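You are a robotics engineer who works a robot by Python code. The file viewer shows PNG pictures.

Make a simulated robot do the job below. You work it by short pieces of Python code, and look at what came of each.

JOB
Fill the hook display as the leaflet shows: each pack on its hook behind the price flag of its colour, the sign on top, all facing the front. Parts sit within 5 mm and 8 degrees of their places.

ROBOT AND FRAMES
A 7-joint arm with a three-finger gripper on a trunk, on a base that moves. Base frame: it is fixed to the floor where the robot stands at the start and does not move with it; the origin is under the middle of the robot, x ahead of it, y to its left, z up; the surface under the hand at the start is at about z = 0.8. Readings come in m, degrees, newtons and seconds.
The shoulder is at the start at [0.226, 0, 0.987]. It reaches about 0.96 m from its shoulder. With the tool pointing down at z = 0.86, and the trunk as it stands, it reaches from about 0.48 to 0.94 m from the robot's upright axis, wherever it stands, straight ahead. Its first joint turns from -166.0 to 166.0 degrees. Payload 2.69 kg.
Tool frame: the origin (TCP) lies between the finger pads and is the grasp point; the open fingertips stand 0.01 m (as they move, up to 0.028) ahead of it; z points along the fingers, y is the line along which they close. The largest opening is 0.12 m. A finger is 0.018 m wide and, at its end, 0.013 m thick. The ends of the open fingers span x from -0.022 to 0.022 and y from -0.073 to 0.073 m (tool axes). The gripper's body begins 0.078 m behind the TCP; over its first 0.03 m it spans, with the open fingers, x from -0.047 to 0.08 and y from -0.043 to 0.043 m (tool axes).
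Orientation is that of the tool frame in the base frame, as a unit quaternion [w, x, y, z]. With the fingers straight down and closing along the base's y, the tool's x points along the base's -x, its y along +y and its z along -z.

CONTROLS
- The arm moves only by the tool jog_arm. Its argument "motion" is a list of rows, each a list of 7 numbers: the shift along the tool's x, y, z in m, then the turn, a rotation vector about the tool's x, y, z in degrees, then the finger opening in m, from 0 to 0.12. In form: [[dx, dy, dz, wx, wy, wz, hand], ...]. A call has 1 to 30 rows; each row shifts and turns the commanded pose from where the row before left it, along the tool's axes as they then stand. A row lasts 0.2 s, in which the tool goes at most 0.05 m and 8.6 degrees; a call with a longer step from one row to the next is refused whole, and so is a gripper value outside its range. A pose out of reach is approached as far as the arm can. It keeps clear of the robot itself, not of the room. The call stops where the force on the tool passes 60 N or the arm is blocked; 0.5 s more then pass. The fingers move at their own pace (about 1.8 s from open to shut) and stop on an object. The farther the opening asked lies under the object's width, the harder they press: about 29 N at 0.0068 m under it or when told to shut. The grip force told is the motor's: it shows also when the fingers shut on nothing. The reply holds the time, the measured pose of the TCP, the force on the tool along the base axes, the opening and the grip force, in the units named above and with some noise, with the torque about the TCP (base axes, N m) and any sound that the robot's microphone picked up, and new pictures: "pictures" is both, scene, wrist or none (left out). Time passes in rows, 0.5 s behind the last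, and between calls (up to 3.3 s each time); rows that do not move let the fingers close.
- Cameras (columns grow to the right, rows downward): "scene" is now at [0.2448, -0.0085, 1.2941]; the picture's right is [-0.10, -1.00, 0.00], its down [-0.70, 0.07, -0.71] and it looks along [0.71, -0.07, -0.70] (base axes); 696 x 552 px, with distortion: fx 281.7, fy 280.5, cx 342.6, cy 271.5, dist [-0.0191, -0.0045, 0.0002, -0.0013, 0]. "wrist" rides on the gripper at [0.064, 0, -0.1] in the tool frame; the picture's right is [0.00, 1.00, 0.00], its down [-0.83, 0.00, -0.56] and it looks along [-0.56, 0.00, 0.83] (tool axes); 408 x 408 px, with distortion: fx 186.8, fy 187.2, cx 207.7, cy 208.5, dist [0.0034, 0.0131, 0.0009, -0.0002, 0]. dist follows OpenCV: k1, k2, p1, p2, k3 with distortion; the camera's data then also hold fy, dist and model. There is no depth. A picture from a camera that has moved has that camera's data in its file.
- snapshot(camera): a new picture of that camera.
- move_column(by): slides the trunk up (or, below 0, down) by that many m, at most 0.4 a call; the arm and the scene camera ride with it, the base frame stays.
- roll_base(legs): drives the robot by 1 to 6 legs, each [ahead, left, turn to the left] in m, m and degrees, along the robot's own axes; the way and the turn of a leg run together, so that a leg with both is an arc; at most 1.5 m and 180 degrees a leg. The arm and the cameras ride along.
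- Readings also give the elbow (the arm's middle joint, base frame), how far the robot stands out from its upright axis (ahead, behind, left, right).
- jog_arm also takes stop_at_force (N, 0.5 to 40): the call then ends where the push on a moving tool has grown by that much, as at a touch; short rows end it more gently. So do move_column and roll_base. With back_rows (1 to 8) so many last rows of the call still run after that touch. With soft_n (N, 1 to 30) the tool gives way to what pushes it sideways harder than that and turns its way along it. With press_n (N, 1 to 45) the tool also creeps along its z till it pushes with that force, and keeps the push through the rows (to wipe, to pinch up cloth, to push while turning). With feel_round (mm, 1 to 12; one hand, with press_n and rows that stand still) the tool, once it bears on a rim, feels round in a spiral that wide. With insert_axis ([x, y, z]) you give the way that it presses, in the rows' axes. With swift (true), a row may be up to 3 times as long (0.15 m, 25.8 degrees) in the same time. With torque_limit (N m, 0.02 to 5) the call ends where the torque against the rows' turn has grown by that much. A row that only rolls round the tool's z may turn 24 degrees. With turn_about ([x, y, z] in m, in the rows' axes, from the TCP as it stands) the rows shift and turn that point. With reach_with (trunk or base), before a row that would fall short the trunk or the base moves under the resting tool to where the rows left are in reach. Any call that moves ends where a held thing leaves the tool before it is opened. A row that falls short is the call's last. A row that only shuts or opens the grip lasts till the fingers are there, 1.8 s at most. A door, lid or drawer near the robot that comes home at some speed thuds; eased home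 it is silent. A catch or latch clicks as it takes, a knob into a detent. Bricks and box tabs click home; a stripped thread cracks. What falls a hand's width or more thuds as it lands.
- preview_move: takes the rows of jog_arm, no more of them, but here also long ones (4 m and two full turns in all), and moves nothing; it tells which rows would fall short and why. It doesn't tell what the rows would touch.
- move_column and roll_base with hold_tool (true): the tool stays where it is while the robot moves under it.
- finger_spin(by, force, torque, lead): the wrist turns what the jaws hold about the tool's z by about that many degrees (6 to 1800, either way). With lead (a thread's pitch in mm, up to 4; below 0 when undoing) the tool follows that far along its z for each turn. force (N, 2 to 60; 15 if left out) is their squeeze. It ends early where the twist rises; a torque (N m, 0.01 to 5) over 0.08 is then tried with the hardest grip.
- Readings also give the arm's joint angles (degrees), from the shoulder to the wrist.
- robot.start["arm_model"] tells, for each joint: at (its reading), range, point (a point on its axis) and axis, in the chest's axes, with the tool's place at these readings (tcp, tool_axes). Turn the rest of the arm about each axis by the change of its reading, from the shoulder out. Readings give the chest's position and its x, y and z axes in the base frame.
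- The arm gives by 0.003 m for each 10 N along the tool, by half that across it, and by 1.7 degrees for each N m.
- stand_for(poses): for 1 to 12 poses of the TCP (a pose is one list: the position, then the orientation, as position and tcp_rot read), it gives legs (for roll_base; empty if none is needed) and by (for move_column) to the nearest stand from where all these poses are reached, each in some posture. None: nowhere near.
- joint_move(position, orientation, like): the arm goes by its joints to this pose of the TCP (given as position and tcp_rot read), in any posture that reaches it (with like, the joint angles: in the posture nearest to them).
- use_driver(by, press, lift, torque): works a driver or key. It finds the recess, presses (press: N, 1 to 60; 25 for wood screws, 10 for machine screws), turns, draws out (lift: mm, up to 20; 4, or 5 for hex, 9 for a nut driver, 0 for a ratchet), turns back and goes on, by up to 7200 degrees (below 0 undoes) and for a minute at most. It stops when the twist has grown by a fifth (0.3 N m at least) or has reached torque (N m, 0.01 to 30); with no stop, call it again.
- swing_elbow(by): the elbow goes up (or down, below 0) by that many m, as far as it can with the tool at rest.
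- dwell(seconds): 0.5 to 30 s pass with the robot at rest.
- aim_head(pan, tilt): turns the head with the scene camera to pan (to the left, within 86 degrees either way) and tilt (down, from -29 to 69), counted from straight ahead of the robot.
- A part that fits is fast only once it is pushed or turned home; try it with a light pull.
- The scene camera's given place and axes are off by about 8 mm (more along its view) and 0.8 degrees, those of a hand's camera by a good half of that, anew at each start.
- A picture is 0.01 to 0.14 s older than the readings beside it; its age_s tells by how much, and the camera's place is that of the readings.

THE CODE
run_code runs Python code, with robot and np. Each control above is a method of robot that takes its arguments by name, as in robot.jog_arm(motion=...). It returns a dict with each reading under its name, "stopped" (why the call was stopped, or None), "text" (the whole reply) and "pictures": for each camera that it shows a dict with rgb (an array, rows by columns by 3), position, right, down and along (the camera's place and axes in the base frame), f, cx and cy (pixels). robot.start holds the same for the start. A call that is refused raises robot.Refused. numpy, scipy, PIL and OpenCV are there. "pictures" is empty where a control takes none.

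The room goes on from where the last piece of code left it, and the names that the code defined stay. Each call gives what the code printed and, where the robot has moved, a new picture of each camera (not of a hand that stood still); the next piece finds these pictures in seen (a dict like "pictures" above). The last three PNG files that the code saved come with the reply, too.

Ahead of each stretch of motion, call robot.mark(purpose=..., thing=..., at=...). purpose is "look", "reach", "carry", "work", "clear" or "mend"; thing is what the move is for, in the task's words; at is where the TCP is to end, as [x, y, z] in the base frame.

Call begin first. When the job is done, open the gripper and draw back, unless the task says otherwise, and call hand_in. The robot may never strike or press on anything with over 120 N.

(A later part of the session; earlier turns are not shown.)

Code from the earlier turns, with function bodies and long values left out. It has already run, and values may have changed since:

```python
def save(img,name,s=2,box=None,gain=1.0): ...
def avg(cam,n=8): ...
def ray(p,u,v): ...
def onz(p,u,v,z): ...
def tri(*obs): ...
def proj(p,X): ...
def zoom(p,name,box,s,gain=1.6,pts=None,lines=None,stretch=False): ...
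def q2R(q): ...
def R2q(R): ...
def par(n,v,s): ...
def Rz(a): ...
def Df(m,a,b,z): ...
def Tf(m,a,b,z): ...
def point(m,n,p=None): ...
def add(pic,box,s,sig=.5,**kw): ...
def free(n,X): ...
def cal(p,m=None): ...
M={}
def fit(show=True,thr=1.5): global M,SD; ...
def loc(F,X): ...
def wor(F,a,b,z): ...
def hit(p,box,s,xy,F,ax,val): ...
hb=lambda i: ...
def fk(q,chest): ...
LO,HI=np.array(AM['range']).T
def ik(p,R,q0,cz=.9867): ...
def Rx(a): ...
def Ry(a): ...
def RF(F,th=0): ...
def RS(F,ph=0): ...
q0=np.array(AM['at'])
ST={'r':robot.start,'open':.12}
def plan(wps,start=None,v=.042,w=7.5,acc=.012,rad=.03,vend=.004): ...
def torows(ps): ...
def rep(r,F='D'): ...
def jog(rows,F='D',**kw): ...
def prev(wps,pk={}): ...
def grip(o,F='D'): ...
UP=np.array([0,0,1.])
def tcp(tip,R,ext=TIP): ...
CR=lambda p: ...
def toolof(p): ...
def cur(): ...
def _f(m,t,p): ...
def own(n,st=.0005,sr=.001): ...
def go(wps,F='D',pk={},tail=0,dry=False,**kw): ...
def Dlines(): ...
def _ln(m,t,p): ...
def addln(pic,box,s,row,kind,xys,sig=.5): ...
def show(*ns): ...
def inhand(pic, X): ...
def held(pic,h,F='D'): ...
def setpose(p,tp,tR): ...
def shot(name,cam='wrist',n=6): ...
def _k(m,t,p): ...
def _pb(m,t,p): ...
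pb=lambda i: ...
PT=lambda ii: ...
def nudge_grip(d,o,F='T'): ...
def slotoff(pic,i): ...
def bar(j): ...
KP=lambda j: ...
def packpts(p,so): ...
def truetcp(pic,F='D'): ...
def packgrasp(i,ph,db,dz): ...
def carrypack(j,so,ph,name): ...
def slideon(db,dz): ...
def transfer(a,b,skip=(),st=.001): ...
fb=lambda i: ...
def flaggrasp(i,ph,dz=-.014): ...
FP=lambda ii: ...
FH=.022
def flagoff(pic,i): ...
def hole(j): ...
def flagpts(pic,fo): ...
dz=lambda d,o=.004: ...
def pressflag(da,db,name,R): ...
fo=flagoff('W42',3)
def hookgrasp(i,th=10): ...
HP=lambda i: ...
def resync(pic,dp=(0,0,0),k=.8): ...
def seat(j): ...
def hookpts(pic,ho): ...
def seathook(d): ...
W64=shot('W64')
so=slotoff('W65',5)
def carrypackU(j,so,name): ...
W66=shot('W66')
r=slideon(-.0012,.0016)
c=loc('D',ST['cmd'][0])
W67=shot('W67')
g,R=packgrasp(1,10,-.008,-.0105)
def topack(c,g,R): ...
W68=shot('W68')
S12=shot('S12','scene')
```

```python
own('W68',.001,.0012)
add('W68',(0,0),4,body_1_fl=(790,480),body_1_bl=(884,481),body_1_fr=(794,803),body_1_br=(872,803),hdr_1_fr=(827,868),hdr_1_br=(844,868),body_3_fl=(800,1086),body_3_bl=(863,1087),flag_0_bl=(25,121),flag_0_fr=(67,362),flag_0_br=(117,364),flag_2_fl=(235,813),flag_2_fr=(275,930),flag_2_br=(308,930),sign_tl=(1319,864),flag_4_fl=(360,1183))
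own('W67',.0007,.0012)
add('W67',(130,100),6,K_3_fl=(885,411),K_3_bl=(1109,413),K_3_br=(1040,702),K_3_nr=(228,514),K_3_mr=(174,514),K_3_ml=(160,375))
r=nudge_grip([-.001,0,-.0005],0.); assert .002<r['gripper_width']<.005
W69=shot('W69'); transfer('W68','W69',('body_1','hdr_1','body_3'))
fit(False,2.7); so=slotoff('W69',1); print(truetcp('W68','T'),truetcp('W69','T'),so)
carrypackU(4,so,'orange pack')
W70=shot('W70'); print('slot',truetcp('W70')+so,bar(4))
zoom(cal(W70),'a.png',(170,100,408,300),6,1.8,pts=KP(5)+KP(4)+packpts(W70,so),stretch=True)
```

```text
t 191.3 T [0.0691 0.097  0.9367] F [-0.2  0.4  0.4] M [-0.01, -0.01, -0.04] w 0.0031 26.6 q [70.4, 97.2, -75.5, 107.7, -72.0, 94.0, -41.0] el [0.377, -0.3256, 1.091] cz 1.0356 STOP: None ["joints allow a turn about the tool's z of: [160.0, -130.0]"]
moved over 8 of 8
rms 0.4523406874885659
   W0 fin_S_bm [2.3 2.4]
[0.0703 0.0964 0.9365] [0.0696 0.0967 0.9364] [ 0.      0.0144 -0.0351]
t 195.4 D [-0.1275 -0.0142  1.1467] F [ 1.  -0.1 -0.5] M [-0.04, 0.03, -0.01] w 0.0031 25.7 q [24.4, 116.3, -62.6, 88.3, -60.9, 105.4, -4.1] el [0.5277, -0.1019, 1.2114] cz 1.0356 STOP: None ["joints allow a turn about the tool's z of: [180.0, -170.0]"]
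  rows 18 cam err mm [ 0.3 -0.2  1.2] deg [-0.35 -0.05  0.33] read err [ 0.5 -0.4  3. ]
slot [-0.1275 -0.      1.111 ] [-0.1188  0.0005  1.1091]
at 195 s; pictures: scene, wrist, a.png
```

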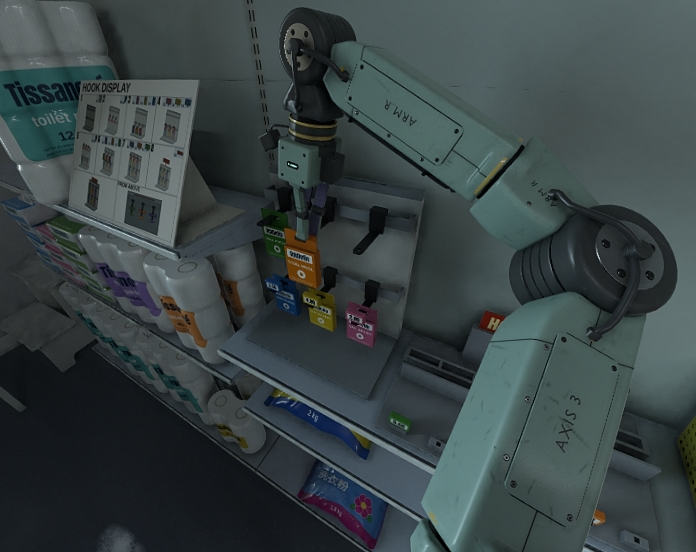

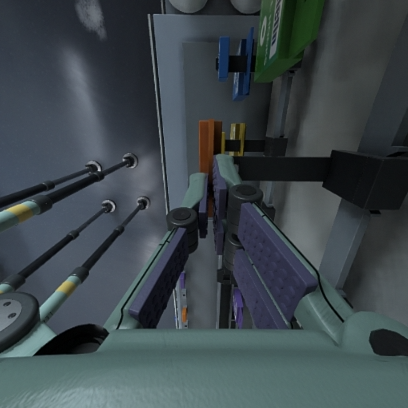

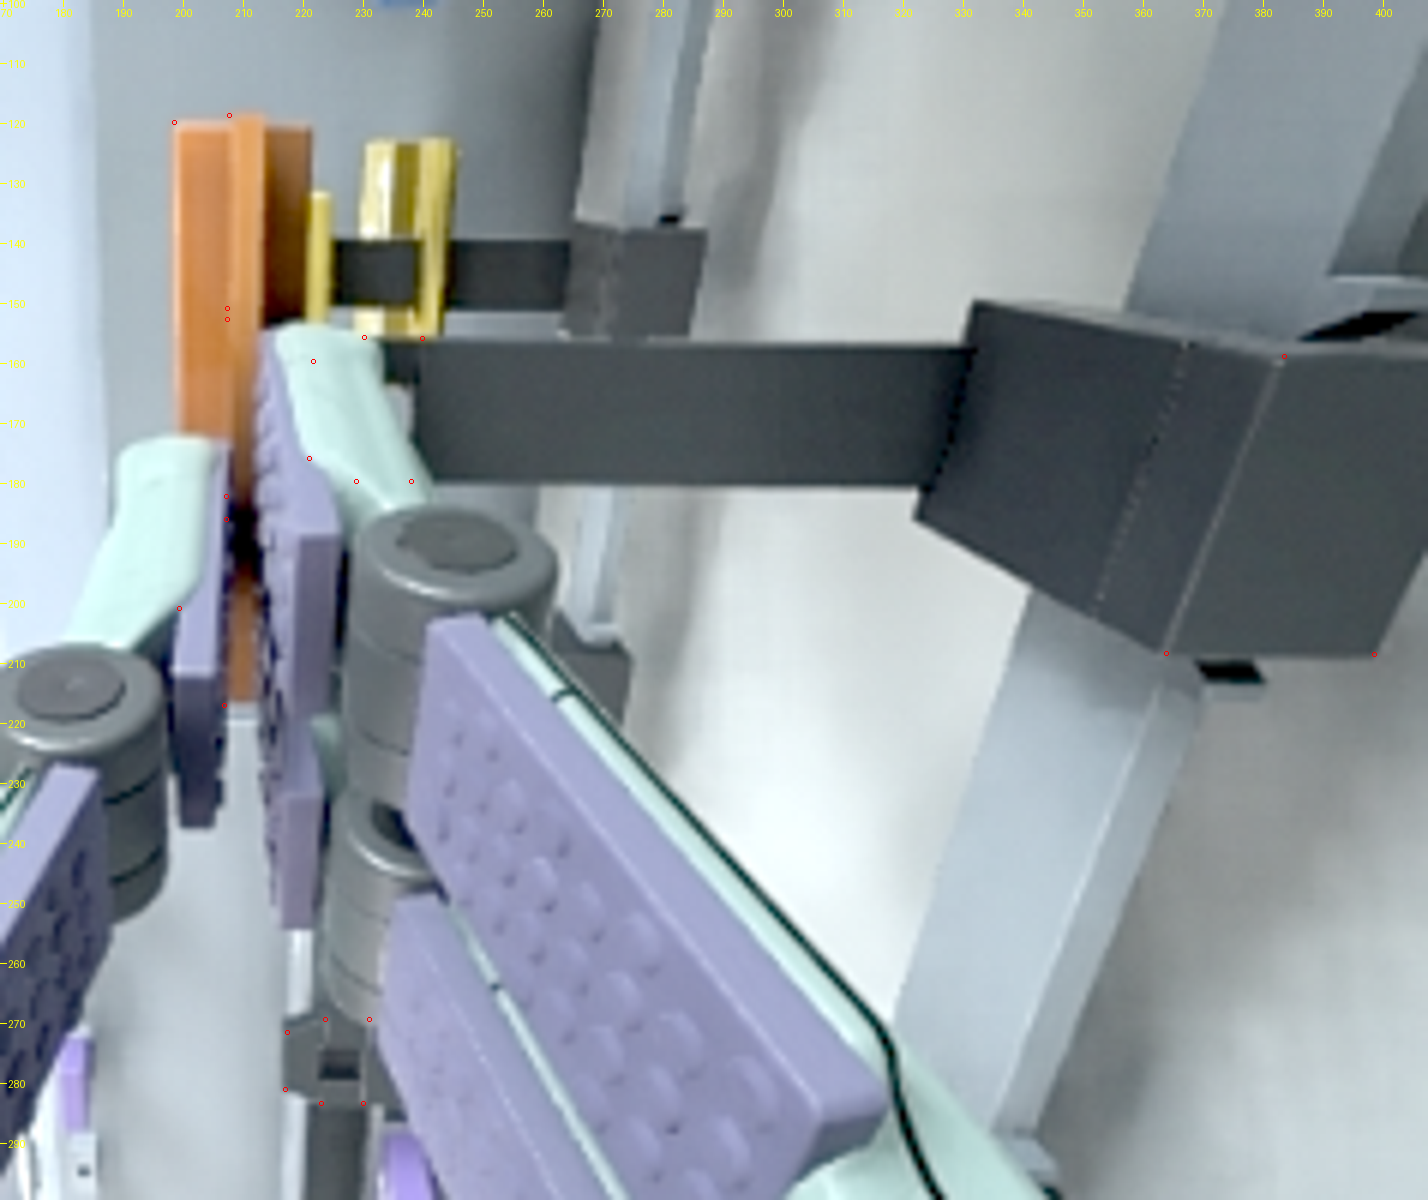

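```python
r=slideon(0,-.0008)
assert r['stopped'] is None and np.linalg.norm(r['wrist_force'])<2.5
c=loc('D',ST['cmd'][0])
robot.mark(purpose='clear',thing='orange pack',at=wor('D',-.1,c[1],1.165).tolist())
grip(.018)
W71=shot('W71'); zoom(cal(W71),'a.png',(130,100,340,250),6,1.8,pts=KP(4),stretch=True)
ST['cmd']=(ST['cmd'][0]+[0,0,.001],ST['cmd'][1]); c=loc('D',ST['cmd'][0])
g,R=packgrasp(3,10,-.008,-.0102)
robot.mark(purpose='reach',thing='purple pack',at=g.tolist())
topack(c,g,R)
W72=shot('W72'); print(truetcp('W72','T')-loc('T',g))
zoom(cal(W72),'b.png',(0,0,408,330),4,1.6,pts=PT([3])+FP([2,4]),stretch=True)
```

```text
t 198.5 D [-0.0741 -0.0123  1.1421] F [ 0.1  0.5 -0.4] M [-0.02, 0.0, 0.02] w 0.0031 25.7 q [21.7, 115.4, -66.2, 79.0, -64.6, 106.6, -12.3] el [0.5329, -0.087, 1.2034] cz 1.0356 STOP: None ["joints allow a turn about the tool's z of: [180.0, -160.0]"]
  rows 14 cam err mm [1.4 0.6 1.1] deg [-0.23  0.01  0.28] read err [-0.1  1.5  0.7]
t 199.3 D [-0.0742 -0.0126  1.1422] F [0.7 0.5 0.9] M [-0.02, 0.0, 0.01] w 0.0179 0.1 q [21.8, 115.4, -66.1, 79.1, -64.7, 106.5, -12.3] el [0.5351, -0.0898, 1.2042] cz 1.0356 STOP: None ['mean force: [0.06, -0.26, -0.03]', "joints allow a turn about the tool's z of: [180.0, -160.0]"]
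t 204.1 T [ 0.0722 -0.05    0.9353] F [-0.1 -0.2  0.8] M [-0.01, 0.02, 0.01] w 0.0239 0.1 q [83.2, 100.0, -79.4, 98.9, -69.5, 94.2, -62.8] el [0.3016, -0.3474, 1.1047] cz 1.0357 STOP: None ["joints allow a turn about the tool's z of: [110.0, -110.0]"]
  rows 22 cam err mm [3.7 1.  0.4] deg [-0.11 -0.14  0.34] read err [ 3.7 -0.1  1.2]
[ 0.0037 -0.      0.0009]
at 204 s; pictures: scene, wrist, a.png, b.png
```

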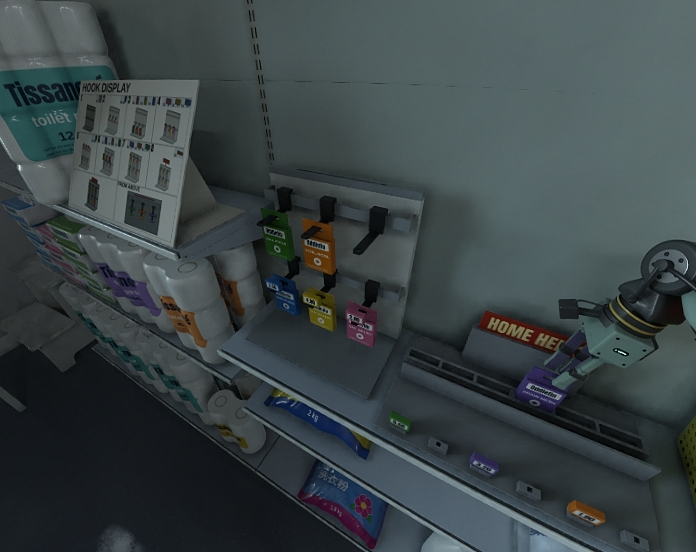

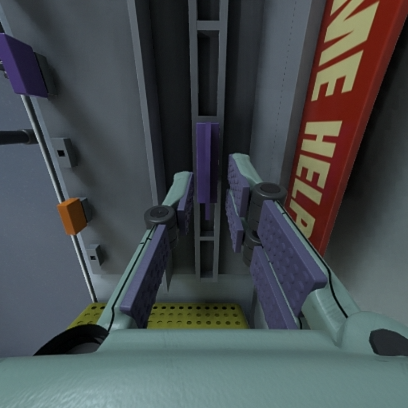

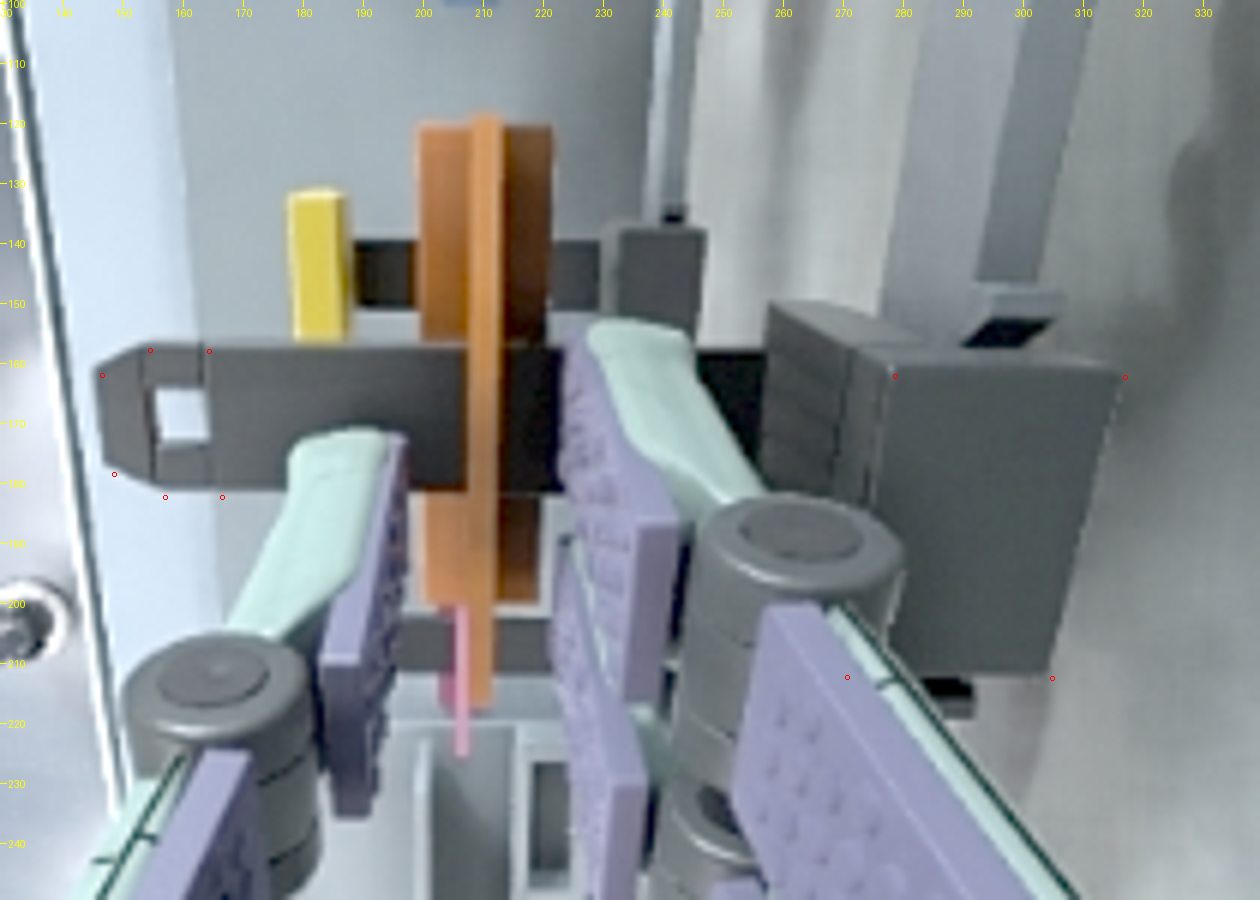

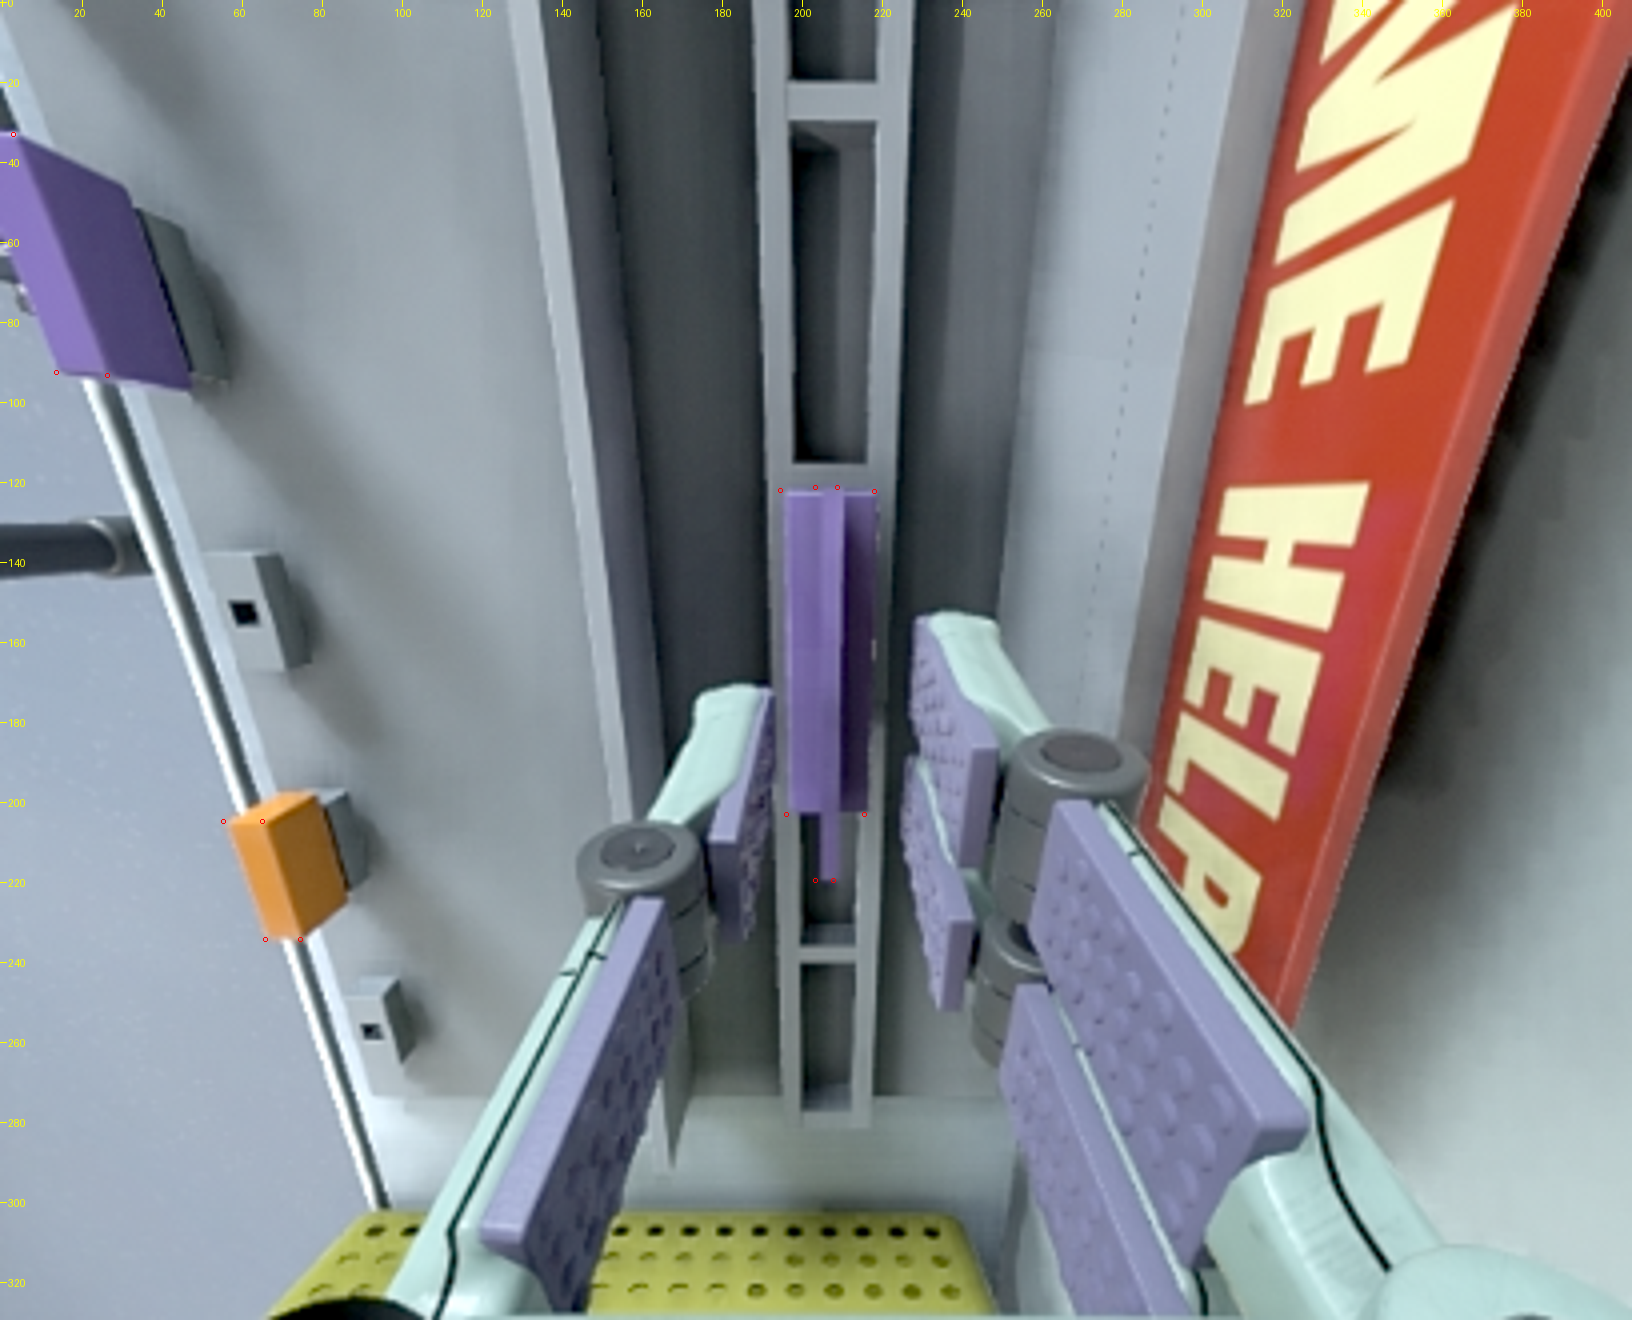

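```python
own('W72',.001,.0012)
add('W72',(0,0),4,body_3_fl=(786,491),body_3_bl=(879,492),body_3_fr=(790,812),body_3_br=(869,812),hdr_3_fr=(821,880),hdr_3_br=(839,880),flag_2_bl=(16,132),flag_2_fr=(61,373),flag_2_br=(110,375),flag_4_fl=(228,821),flag_4_fr=(270,939),flag_4_br=(303,939))
own('W71',.0007,.0012)
add('W71',(130,100),6,K_4_fl=(890,367),K_4_bl=(1120,369),K_4_br=(1047,676),K_4_nr=(213,490),K_4_mr=(156,490),K_4_ml=(142,344),K_4_nl=(201,344))
ST['cmd']=(ST['cmd'][0]+Rz(M['Dyaw'])@[.0012,0,0],ST['cmd'][1])
r=nudge_grip([-.0012,0,0],0.); assert .002<r['gripper_width']<.005
W73=shot('W73'); transfer('W72','W73',('body_3','hdr_3'))
fit(False,2.7); so=slotoff('W73',3); print(truetcp('W72','T'),truetcp('W73','T'),so)
carrypackU(5,so,'purple pack')
W74=shot('W74'); print('slot',truetcp('W74')+so,bar(5))
zoom(cal(W74),'a.png',(170,100,408,300),6,1.8,pts=KP(5)+packpts(W74,so),stretch=True)
```

```text
t 204.8 T [ 0.0705 -0.0493  0.9359] F [ 0.  -0.8  0. ] M [0.01, 0.0, 0.02] w 0.0031 14.8 q [83.4, 100.0, -79.3, 99.2, -69.5, 94.2, -62.6] el [0.3028, -0.3433, 1.1036] cz 1.0357 STOP: None ["joints allow a turn about the tool's z of: [110.0, -110.0]"]
moved over 6 of 6
rms 0.446168157012073
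   W0 fin_S_bm [2.2 2.4]
[ 0.0713 -0.05    0.935 ] [ 0.07   -0.0494  0.9353] [ 0.      0.0124 -0.0341]
t 208.8 D [-0.1292 -0.1157  1.1413] F [ 0.3 -0.2 -1.3] M [-0.03, 0.0, 0.02] w 0.0031 25.6 q [43.1, 116.4, -58.4, 98.8, -54.3, 103.6, -10.2] el [0.4772, -0.1917, 1.2111] cz 1.0371 STOP: None ["joints allow a turn about the tool's z of: [180.0, -170.0]"]
  rows 18 cam err mm [-0.3  1.9 -1.7] deg [-0.08 -0.08  0.43] read err [-1.2  1.5 -1.5]
slot [-0.1289 -0.1034  1.1071] [-0.1189 -0.1048  1.1092]
at 209 s; pictures: scene, wrist, a.png
```

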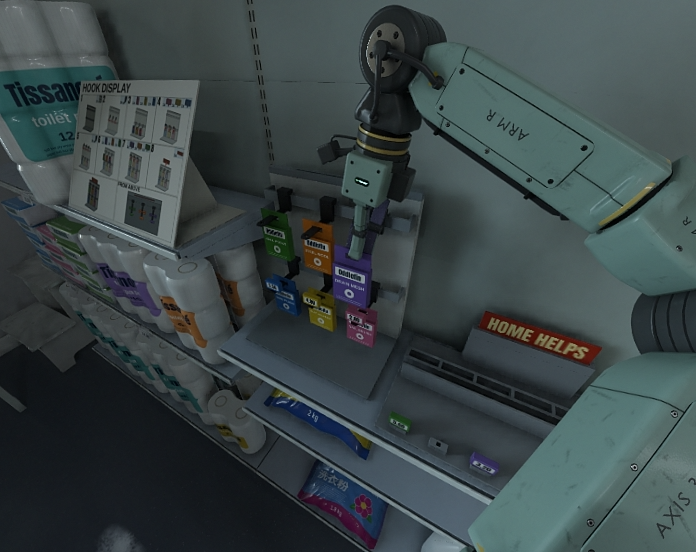

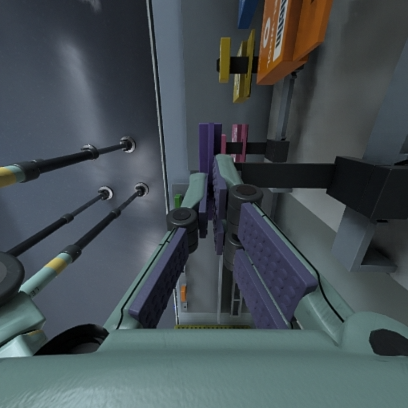

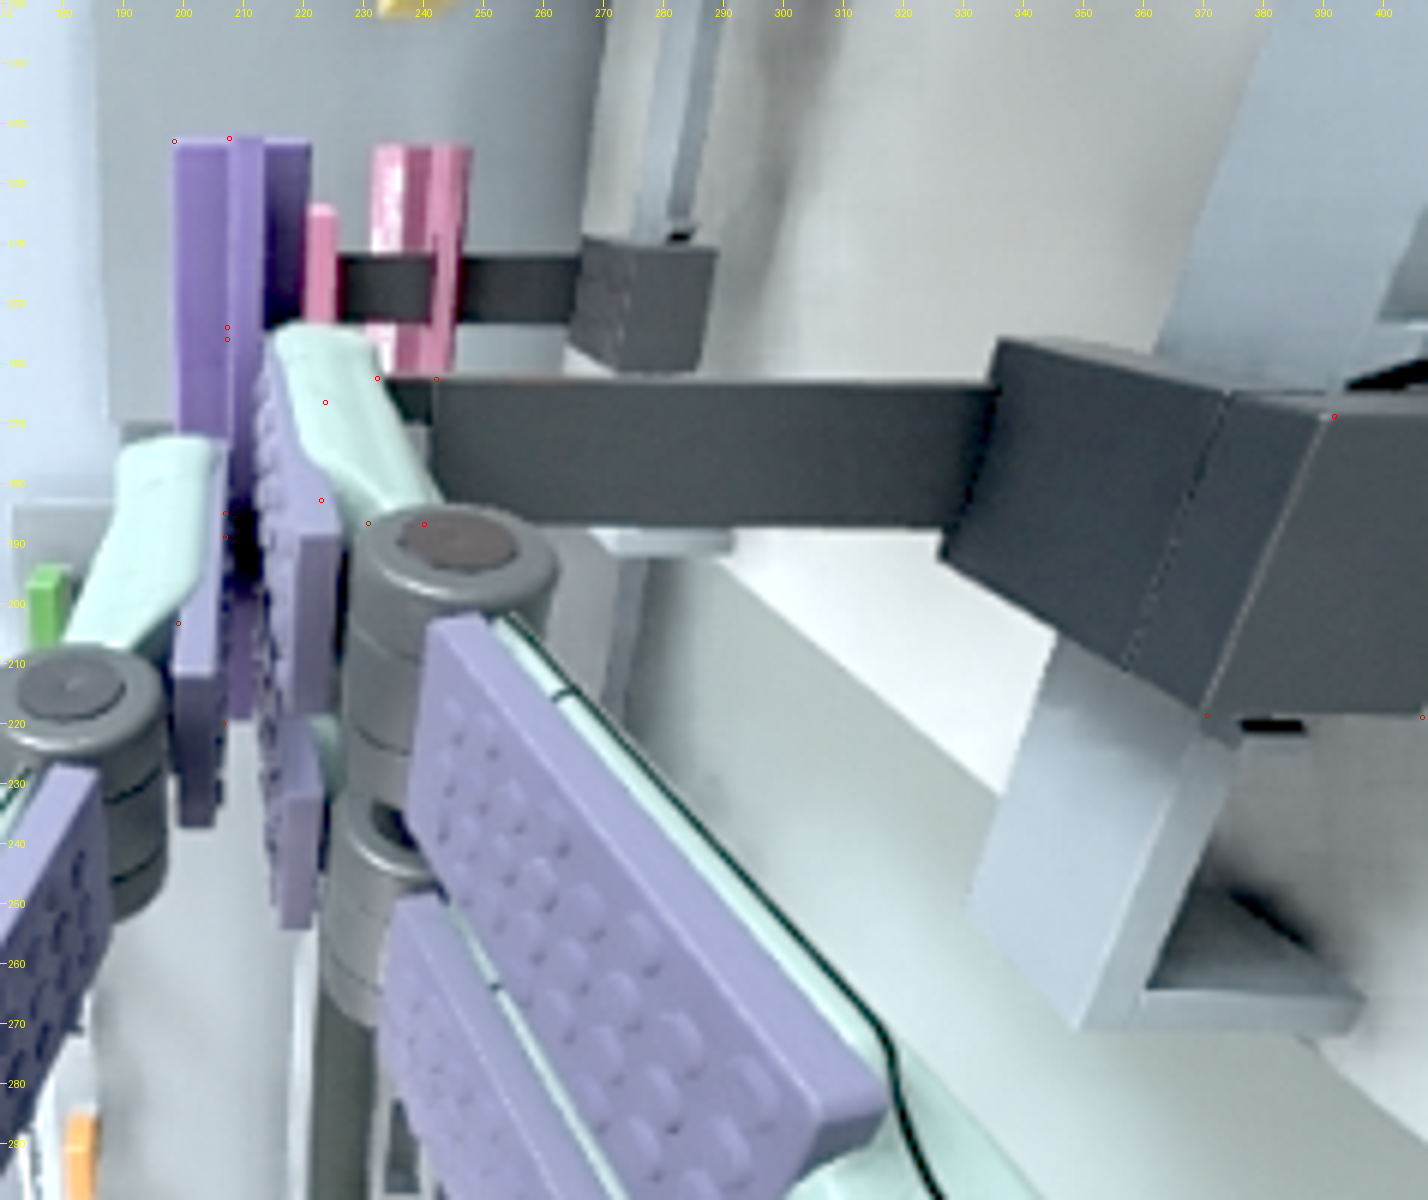

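```python
import inspect
r=slideon(-.0009,.0016)
print(r['text'])
p=shot('W75')
zoom(p,'a.png',(0,0,408,408),3,1.5)
```

```text
t 212.0 D [-0.0741 -0.1168  1.1444] F [ 0.1  0.5 -1.2] M [0.01, -0.03, -0.01] w 0.0031 26.5 q [39.5, 116.0, -62.6, 89.1, -58.4, 105.5, -17.6] el [0.4903, -0.1772, 1.2074] cz 1.0371 STOP: None ["joints allow a turn about the tool's z of: [190.0, -160.0]"]
  rows 14 cam err mm [0.1 1.8 0.7] deg [-0.15 -0.09  0.27] read err [-0.1  1.2  1.5]
t: 212.0
position: [0.6718, 0.1319, 1.1444]
tcp_rot: [-0.057, 0.756, 0.649, 0.066]
wrist_force: [0.2, 0.5, -1.2]
moment: [0.01, -0.03, -0.01]
gripper_width: 0.0031
finger_force: 26.5
joint angles: [39.5, 116.0, -62.6, 89.1, -58.4, 105.5, -17.6]
elbow: [0.4903, -0.1772, 1.2074]
joints allow a turn about the tool's z of: [190.0, -160.0]
trunk travel left (down, up): [-0.613, 0.0]
robot x, y, heading: [-0.0015, 0.0011, 0.0]
stands out: [0.716, 0.306, 0.306, 0.306]
chest position: [0.1269, 0.0005, 1.0371]
chest axes: [[1.0, 0.0, -0.0001], [0.0, 1.0, 0.0], [0.0001, 0.0, 1.0]]
head pan, tilt: [20.1, 36.0]
at 212 s; pictures: scene, wrist, a.png
```

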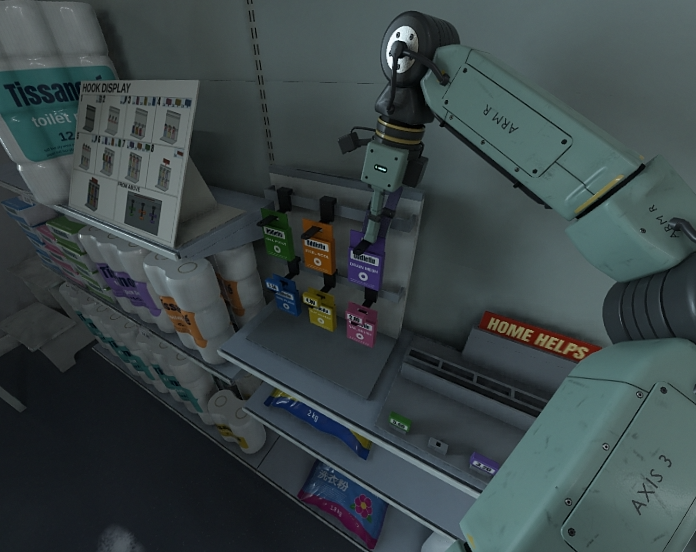

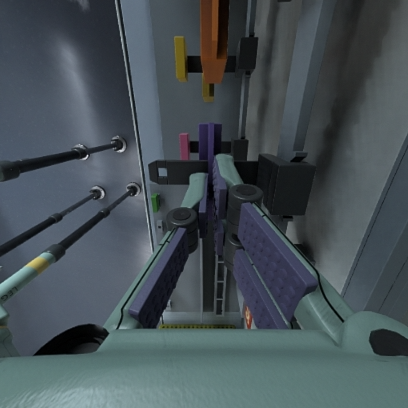

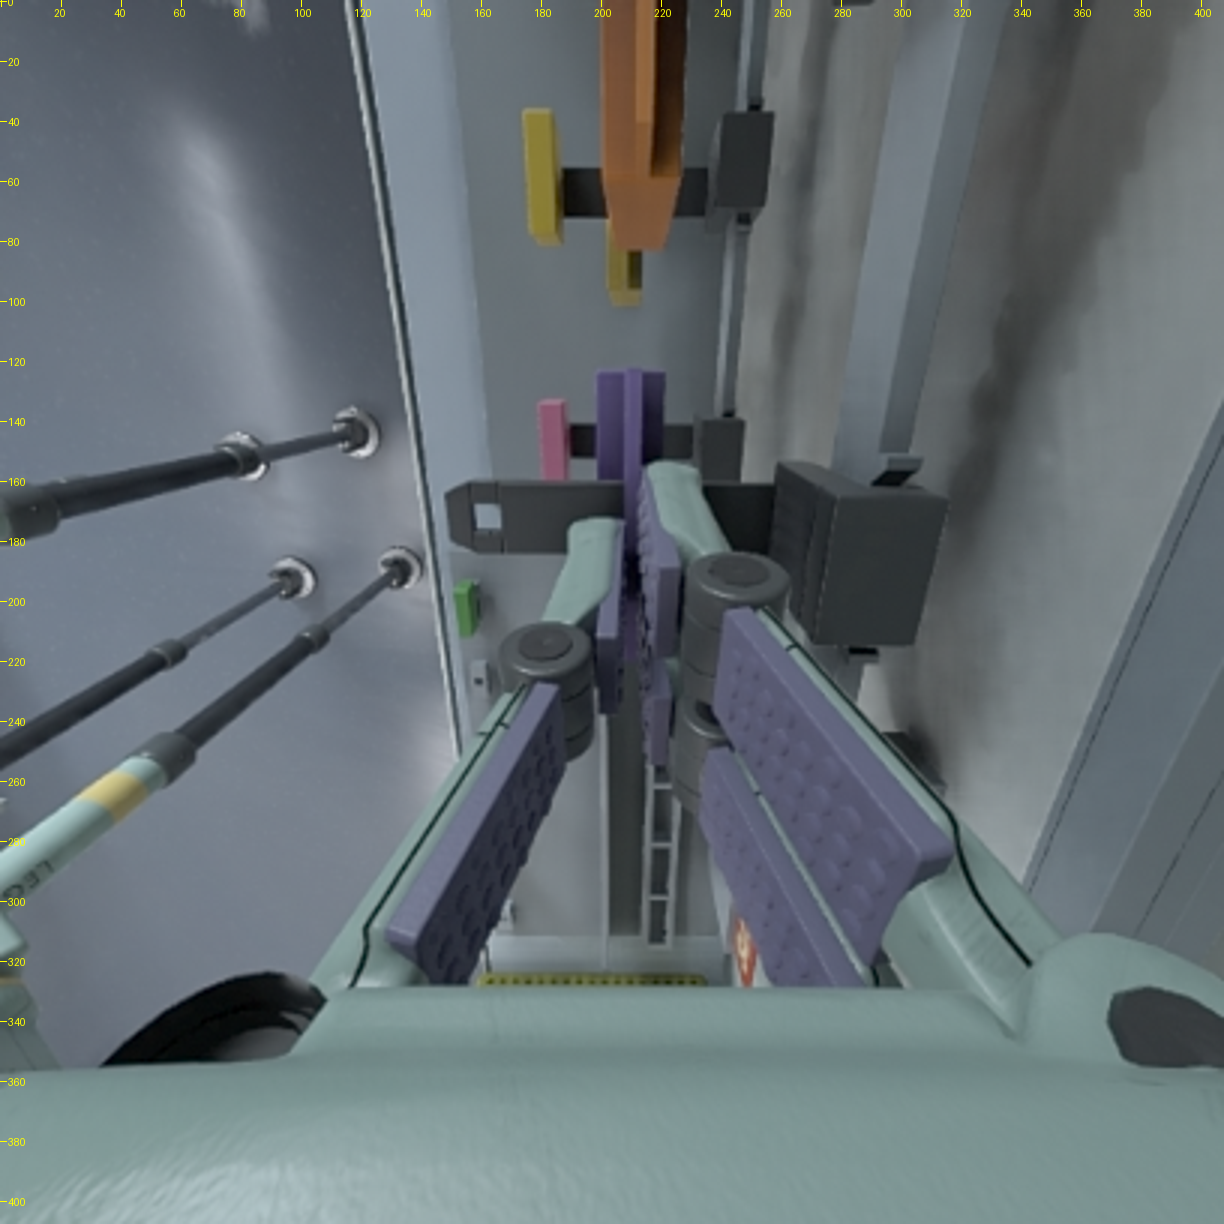

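```python
q0=np.array(ST['r']['joint angles'] if 'joint angles' in ST['r'] else [39.5, 116.0, -62.6, 89.1, -58.4, 105.5, -17.6])
print(LO,HI)
print('fo',fo,'FH',FH)
for j in (3,4,5):
    print(j,hole(j))
    for ph in (10,15,20):
        for h in (0,.02,.042):
            tt=hole(j)-fo
            print(ph,h,ik(wor('D',*(tt+[0,0,h])),RS('D',ph),q0,1.036))
```

```text
[-164.  -66. -147.    2. -164. -115. -172.] [164. 124. 147. 147. 164. 115. 172.]
fo [ 0.      0.0039 -0.038 ] FH 0.022
3 [-0.1094  0.1055  1.1115]
10 0 (array([  3., 116., -70.,  67., -70., 107.,  -7.]), 0.0, array([0.54, 0.02, 1.21]))
10 0.02 (array([  1., 118., -70.,  63., -69., 109.,  -8.]), 0.0, array([0.54, 0.03, 1.22]))
10 0.042 (array([ -1., 120., -70.,  58., -69., 111., -10.]), 0.0, array([0.53, 0.04, 1.23]))
15 0 (array([  7., 116., -69.,  72., -68., 102.,  -6.]), 0.0, array([ 0.55, -0.  ,  1.21]))
15 0.02 (array([  5., 116., -66.,  68., -70., 105.,  -6.]), 0.0, array([0.54, 0.01, 1.21]))
15 0.042 (array([  2., 117., -65.,  64., -71., 108.,  -8.]), 0.0, array([0.54, 0.02, 1.21]))
20 0 (array([ 11., 116., -69.,  76., -65.,  95.,  -6.]), 0.0, array([ 0.54, -0.03,  1.21]))
20 0.02 (array([  9., 116., -66.,  73., -67.,  99.,  -6.]), 0.0, array([ 0.54, -0.02,  1.21]))
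20 0.042 (array([  6., 116., -63.,  68., -69., 103.,  -6.]), 0.0, array([ 0.54, -0.  ,  1.21]))
4 [-0.1094  0.0007  1.1115]
10 0 (array([ 22., 116., -64.,  84., -63., 106.,  -6.]), 0.0, array([ 0.53, -0.09,  1.21]))
10 0.02 (array([ 20., 118., -63.,  80., -62., 108.,  -7.]), 0.0, array([ 0.53, -0.08,  1.22]))
10 0.042 (array([ 19., 120., -63.,  76., -62., 110.,  -8.]), 0.0, array([ 0.52, -0.07,  1.23]))
15 0 (array([ 26., 116., -63.,  87., -61., 100.,  -7.]), 0.0, array([ 0.53, -0.11,  1.21]))
15 0.02 (array([ 24., 116., -61.,  83., -62., 104.,  -7.]), 0.0, array([ 0.53, -0.1 ,  1.21]))
15 0.042 (array([ 21., 117., -59.,  80., -63., 107.,  -7.]), 0.0, array([ 0.53, -0.09,  1.21]))
20 0 (array([ 30., 116., -63.,  90., -59.,  94.,  -8.]), 0.0, array([ 0.52, -0.13,  1.21]))
20 0.02 (array([ 28., 116., -61.,  87., -59.,  98.,  -7.]), 0.0, array([ 0.52, -0.12,  1.21]))
20 0.042 (array([ 25., 116., -58.,  83., -61., 102.,  -7.]), 0.0, array([ 0.52, -0.11,  1.21]))
5 [-0.1094 -0.1048  1.1115]
10 0 (array([ 40., 116., -59.,  94., -56., 106., -12.]), 0.0, array([ 0.49, -0.18,  1.21]))
10 0.02 (array([ 39., 117., -58.,  91., -56., 108., -12.]), 0.0, array([ 0.49, -0.17,  1.22]))
10 0.042 (array([ 38., 119., -57.,  87., -55., 110., -13.]), 0.0, array([ 0.49, -0.16,  1.23]))
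15 0 (array([ 43., 114., -58.,  96., -56., 102., -12.]), 0.0, array([ 0.48, -0.19,  1.2 ]))
15 0.02 (array([ 42., 116., -57.,  93., -55., 103., -13.]), 0.0, array([ 0.48, -0.19,  1.21]))
15 0.042 (array([ 39., 116., -54.,  89., -55., 107., -12.]), 0.0, array([ 0.49, -0.18,  1.21]))
20 0 (array([ 45., 112., -56.,  98., -56.,  98., -12.]), 0.0, array([ 0.48, -0.21,  1.19]))
20 0.02 (array([ 44., 113., -55.,  95., -55., 100., -13.]), 0.0, array([ 0.48, -0.2 ,  1.2 ]))
20 0.042 (array([ 43., 115., -54.,  91., -53., 102., -13.]), 0.0, array([ 0.48, -0.19,  1.21]))
at 212 s; pictures: none, as the robot has not moved
```

```python
c=loc('D',ST['cmd'][0])
robot.mark(purpose='clear',thing='purple pack',at=wor('D',c[0]-.003,c[1],c[2]+.02).tolist())
grip(.018)
g,Rg=flaggrasp(0,10,-.013)
robot.mark(purpose='reach',thing='green price flag',at=g.tolist())
r=go([dict(p=wor('D',c[0]-.003,c[1],c[2]+.03),v=.012,rad=.008),dict(p=wor('D',-.19,-.21,1.17),rad=.06,o=.027),dict(p=g+UP*.075,R=Rg,rad=.05,o=.027),dict(p=g,v=.015)],'T')
p=shot('W76'); zoom(p,'a.png',(150,120,270,240),8,1.5,pts=FP([0]))
s=shot('S13','scene'); zoom(s,'b.png',(240,160,440,360),5,1.8)
```

```text
t 212.8 D [-0.0742 -0.1169  1.1444] F [-0.6  0.4  0.4] M [0.01, 0.03, 0.01] w 0.0181 0.1 q [39.5, 116.0, -62.5, 89.2, -58.4, 105.5, -17.6] el [0.4903, -0.1772, 1.2074] cz 1.0371 STOP: None ['mean force: [0.21, 0.0, -0.23]', "joints allow a turn about the tool's z of: [190.0, -160.0]"]
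t 217.0 T [-0.0994  0.1799  0.8554] F [-0.  -0.4  0.6] M [-0.01, -0.01, 0.02] w 0.0268 0.1 q [74.8, 89.6, -79.5, 142.8, -79.7, 87.0, -12.7] el [0.3559, -0.3345, 1.0391] cz 1.0366 STOP: None ["joints allow a turn about the tool's z of: [190.0, -160.0]"]
  rows 19 cam err mm [-2.1  1.2 -0.5] deg [-0.09 -0.09  0.21] read err [-2.3 -0.1  0.1]
at 217 s; pictures: scene, wrist, a.png, b.png
```

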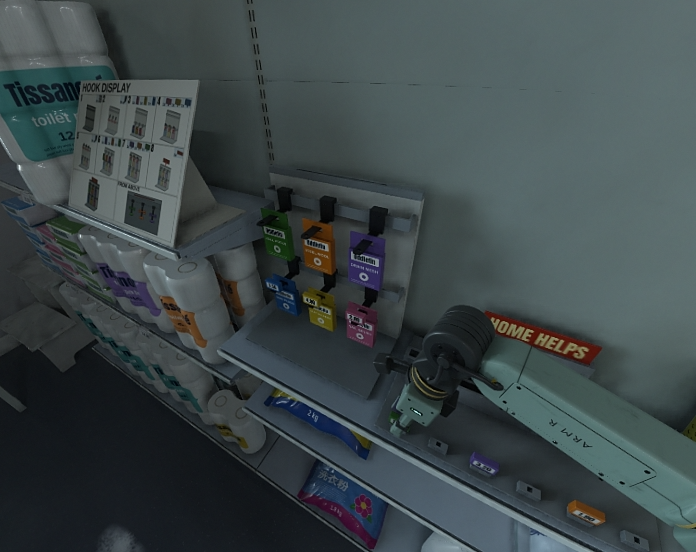

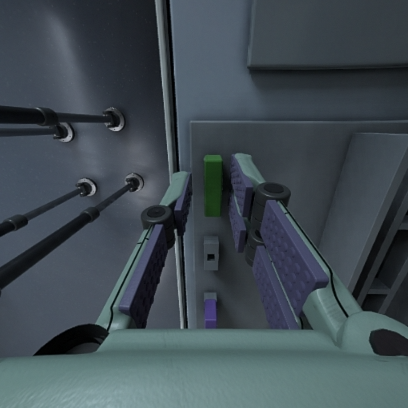

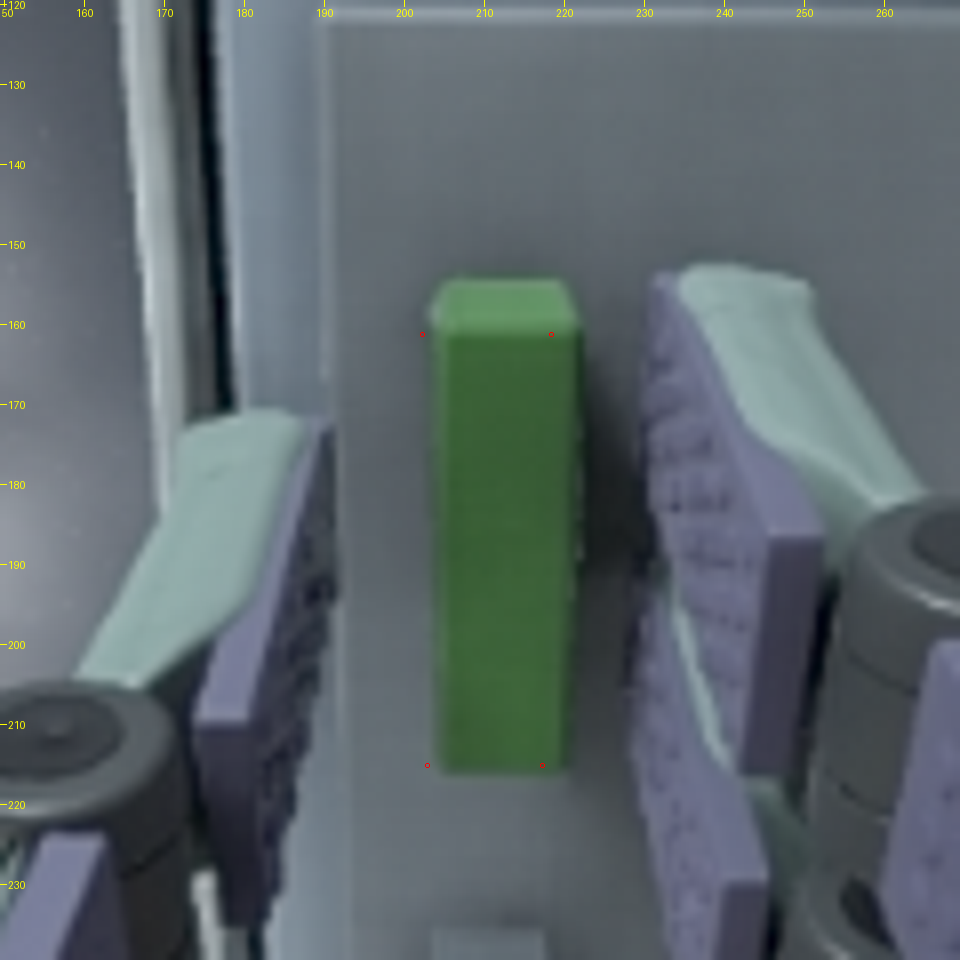

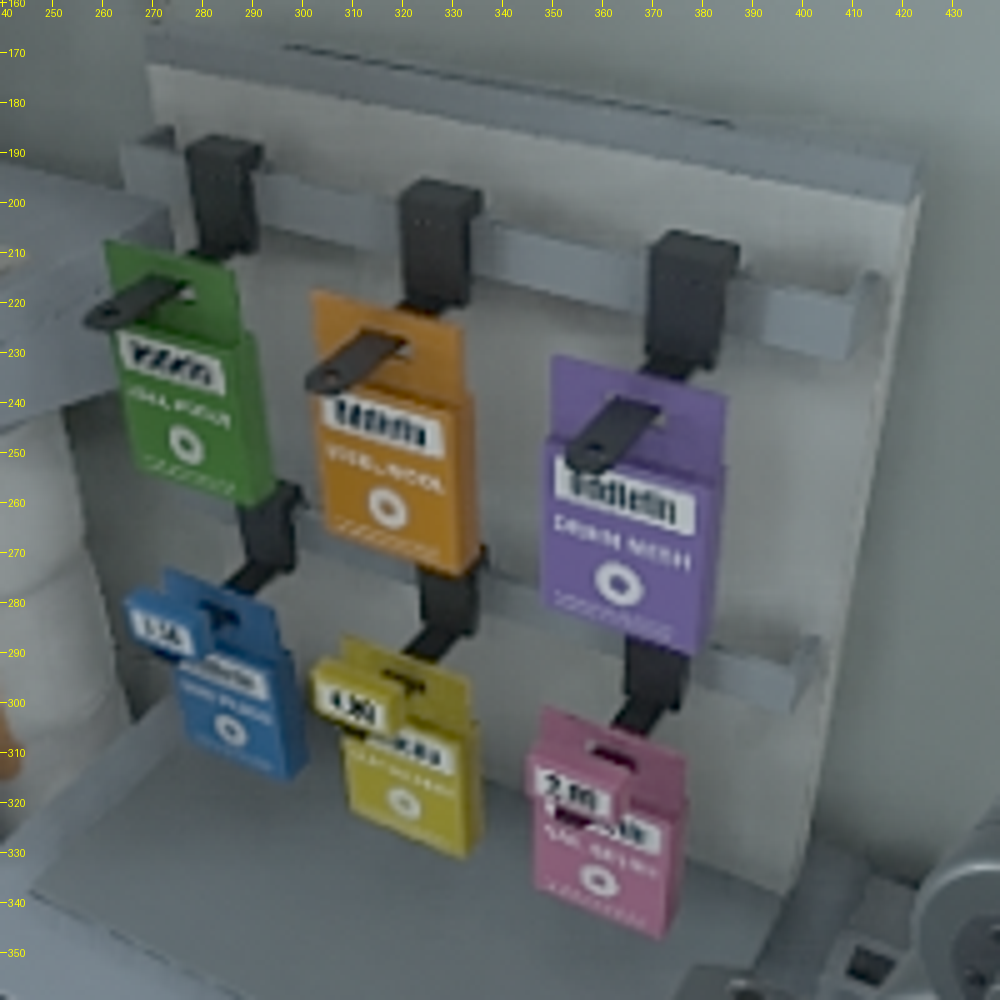

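```python
nudge_grip([.0012,0,0],.004,'T')
p=shot('W77'); fo=flagoff('W77',0); print('fo',fo, 'truetcp',truetcp('W77','T'),truetcp('W76','T'))
assert .009<ST['r']['gripper_width']<.014
zoom(p,'b.png',(150,120,270,240),8,1.5,pts=FP([0]))
j=3; t=hole(j)-fo; R=RS('D',10)
robot.mark(purpose='carry',thing='green price flag',at=wor('D',*t).tolist())
g=ST['cmd'][0]
r=go([dict(p=g+UP*.07,v=.02,rad=.04),dict(p=wor('D',-.18,-.19,1.18),R=R,rad=.1),dict(p=wor('D',*(t+[-.003,0,.04])),rad=.02),dict(p=wor('D',*(t+[.0005,0,.02])),v=.01)])
p=shot('W78'); zoom(p,'a.png',(150,100,290,240),7,1.5,pts=KP(j)+flagpts('W78',fo))
print(truetcp('W78')+fo-hole(j))
```

```text
t 217.9 T [-0.098   0.1804  0.8549] F [-0.3  0.2 -0.1] M [0.03, -0.02, 0.02] w 0.012 21.2 q [74.8, 89.6, -79.5, 142.6, -79.7, 87.0, -12.9] el [0.3559, -0.3345, 1.0391] cz 1.0366 STOP: None ["joints allow a turn about the tool's z of: [190.0, -160.0]"]
fo [ 0.      0.0048 -0.037 ] truetcp [-0.098   0.1802  0.855 ] [-0.0993  0.18    0.8552]
t 222.5 D [-0.1108  0.1002  1.1662] F [-0.  -0.4  0.3] M [0.01, -0.01, 0.01] w 0.012 21.3 q [2.4, 120.5, -73.5, 64.2, -65.4, 106.4, -8.8] el [0.5316, 0.0234, 1.227] cz 1.0368 STOP: None ["joints allow a turn about the tool's z of: [180.0, -160.0]"]
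  rows 21 cam err mm [-2.2 -0.  -1.3] deg [-0.12 -0.09  0.29] read err [-2.  -0.6 -2.3]
[-0.0015 -0.0007  0.0179]
at 223 s; pictures: scene, wrist, b.png, a.png
```

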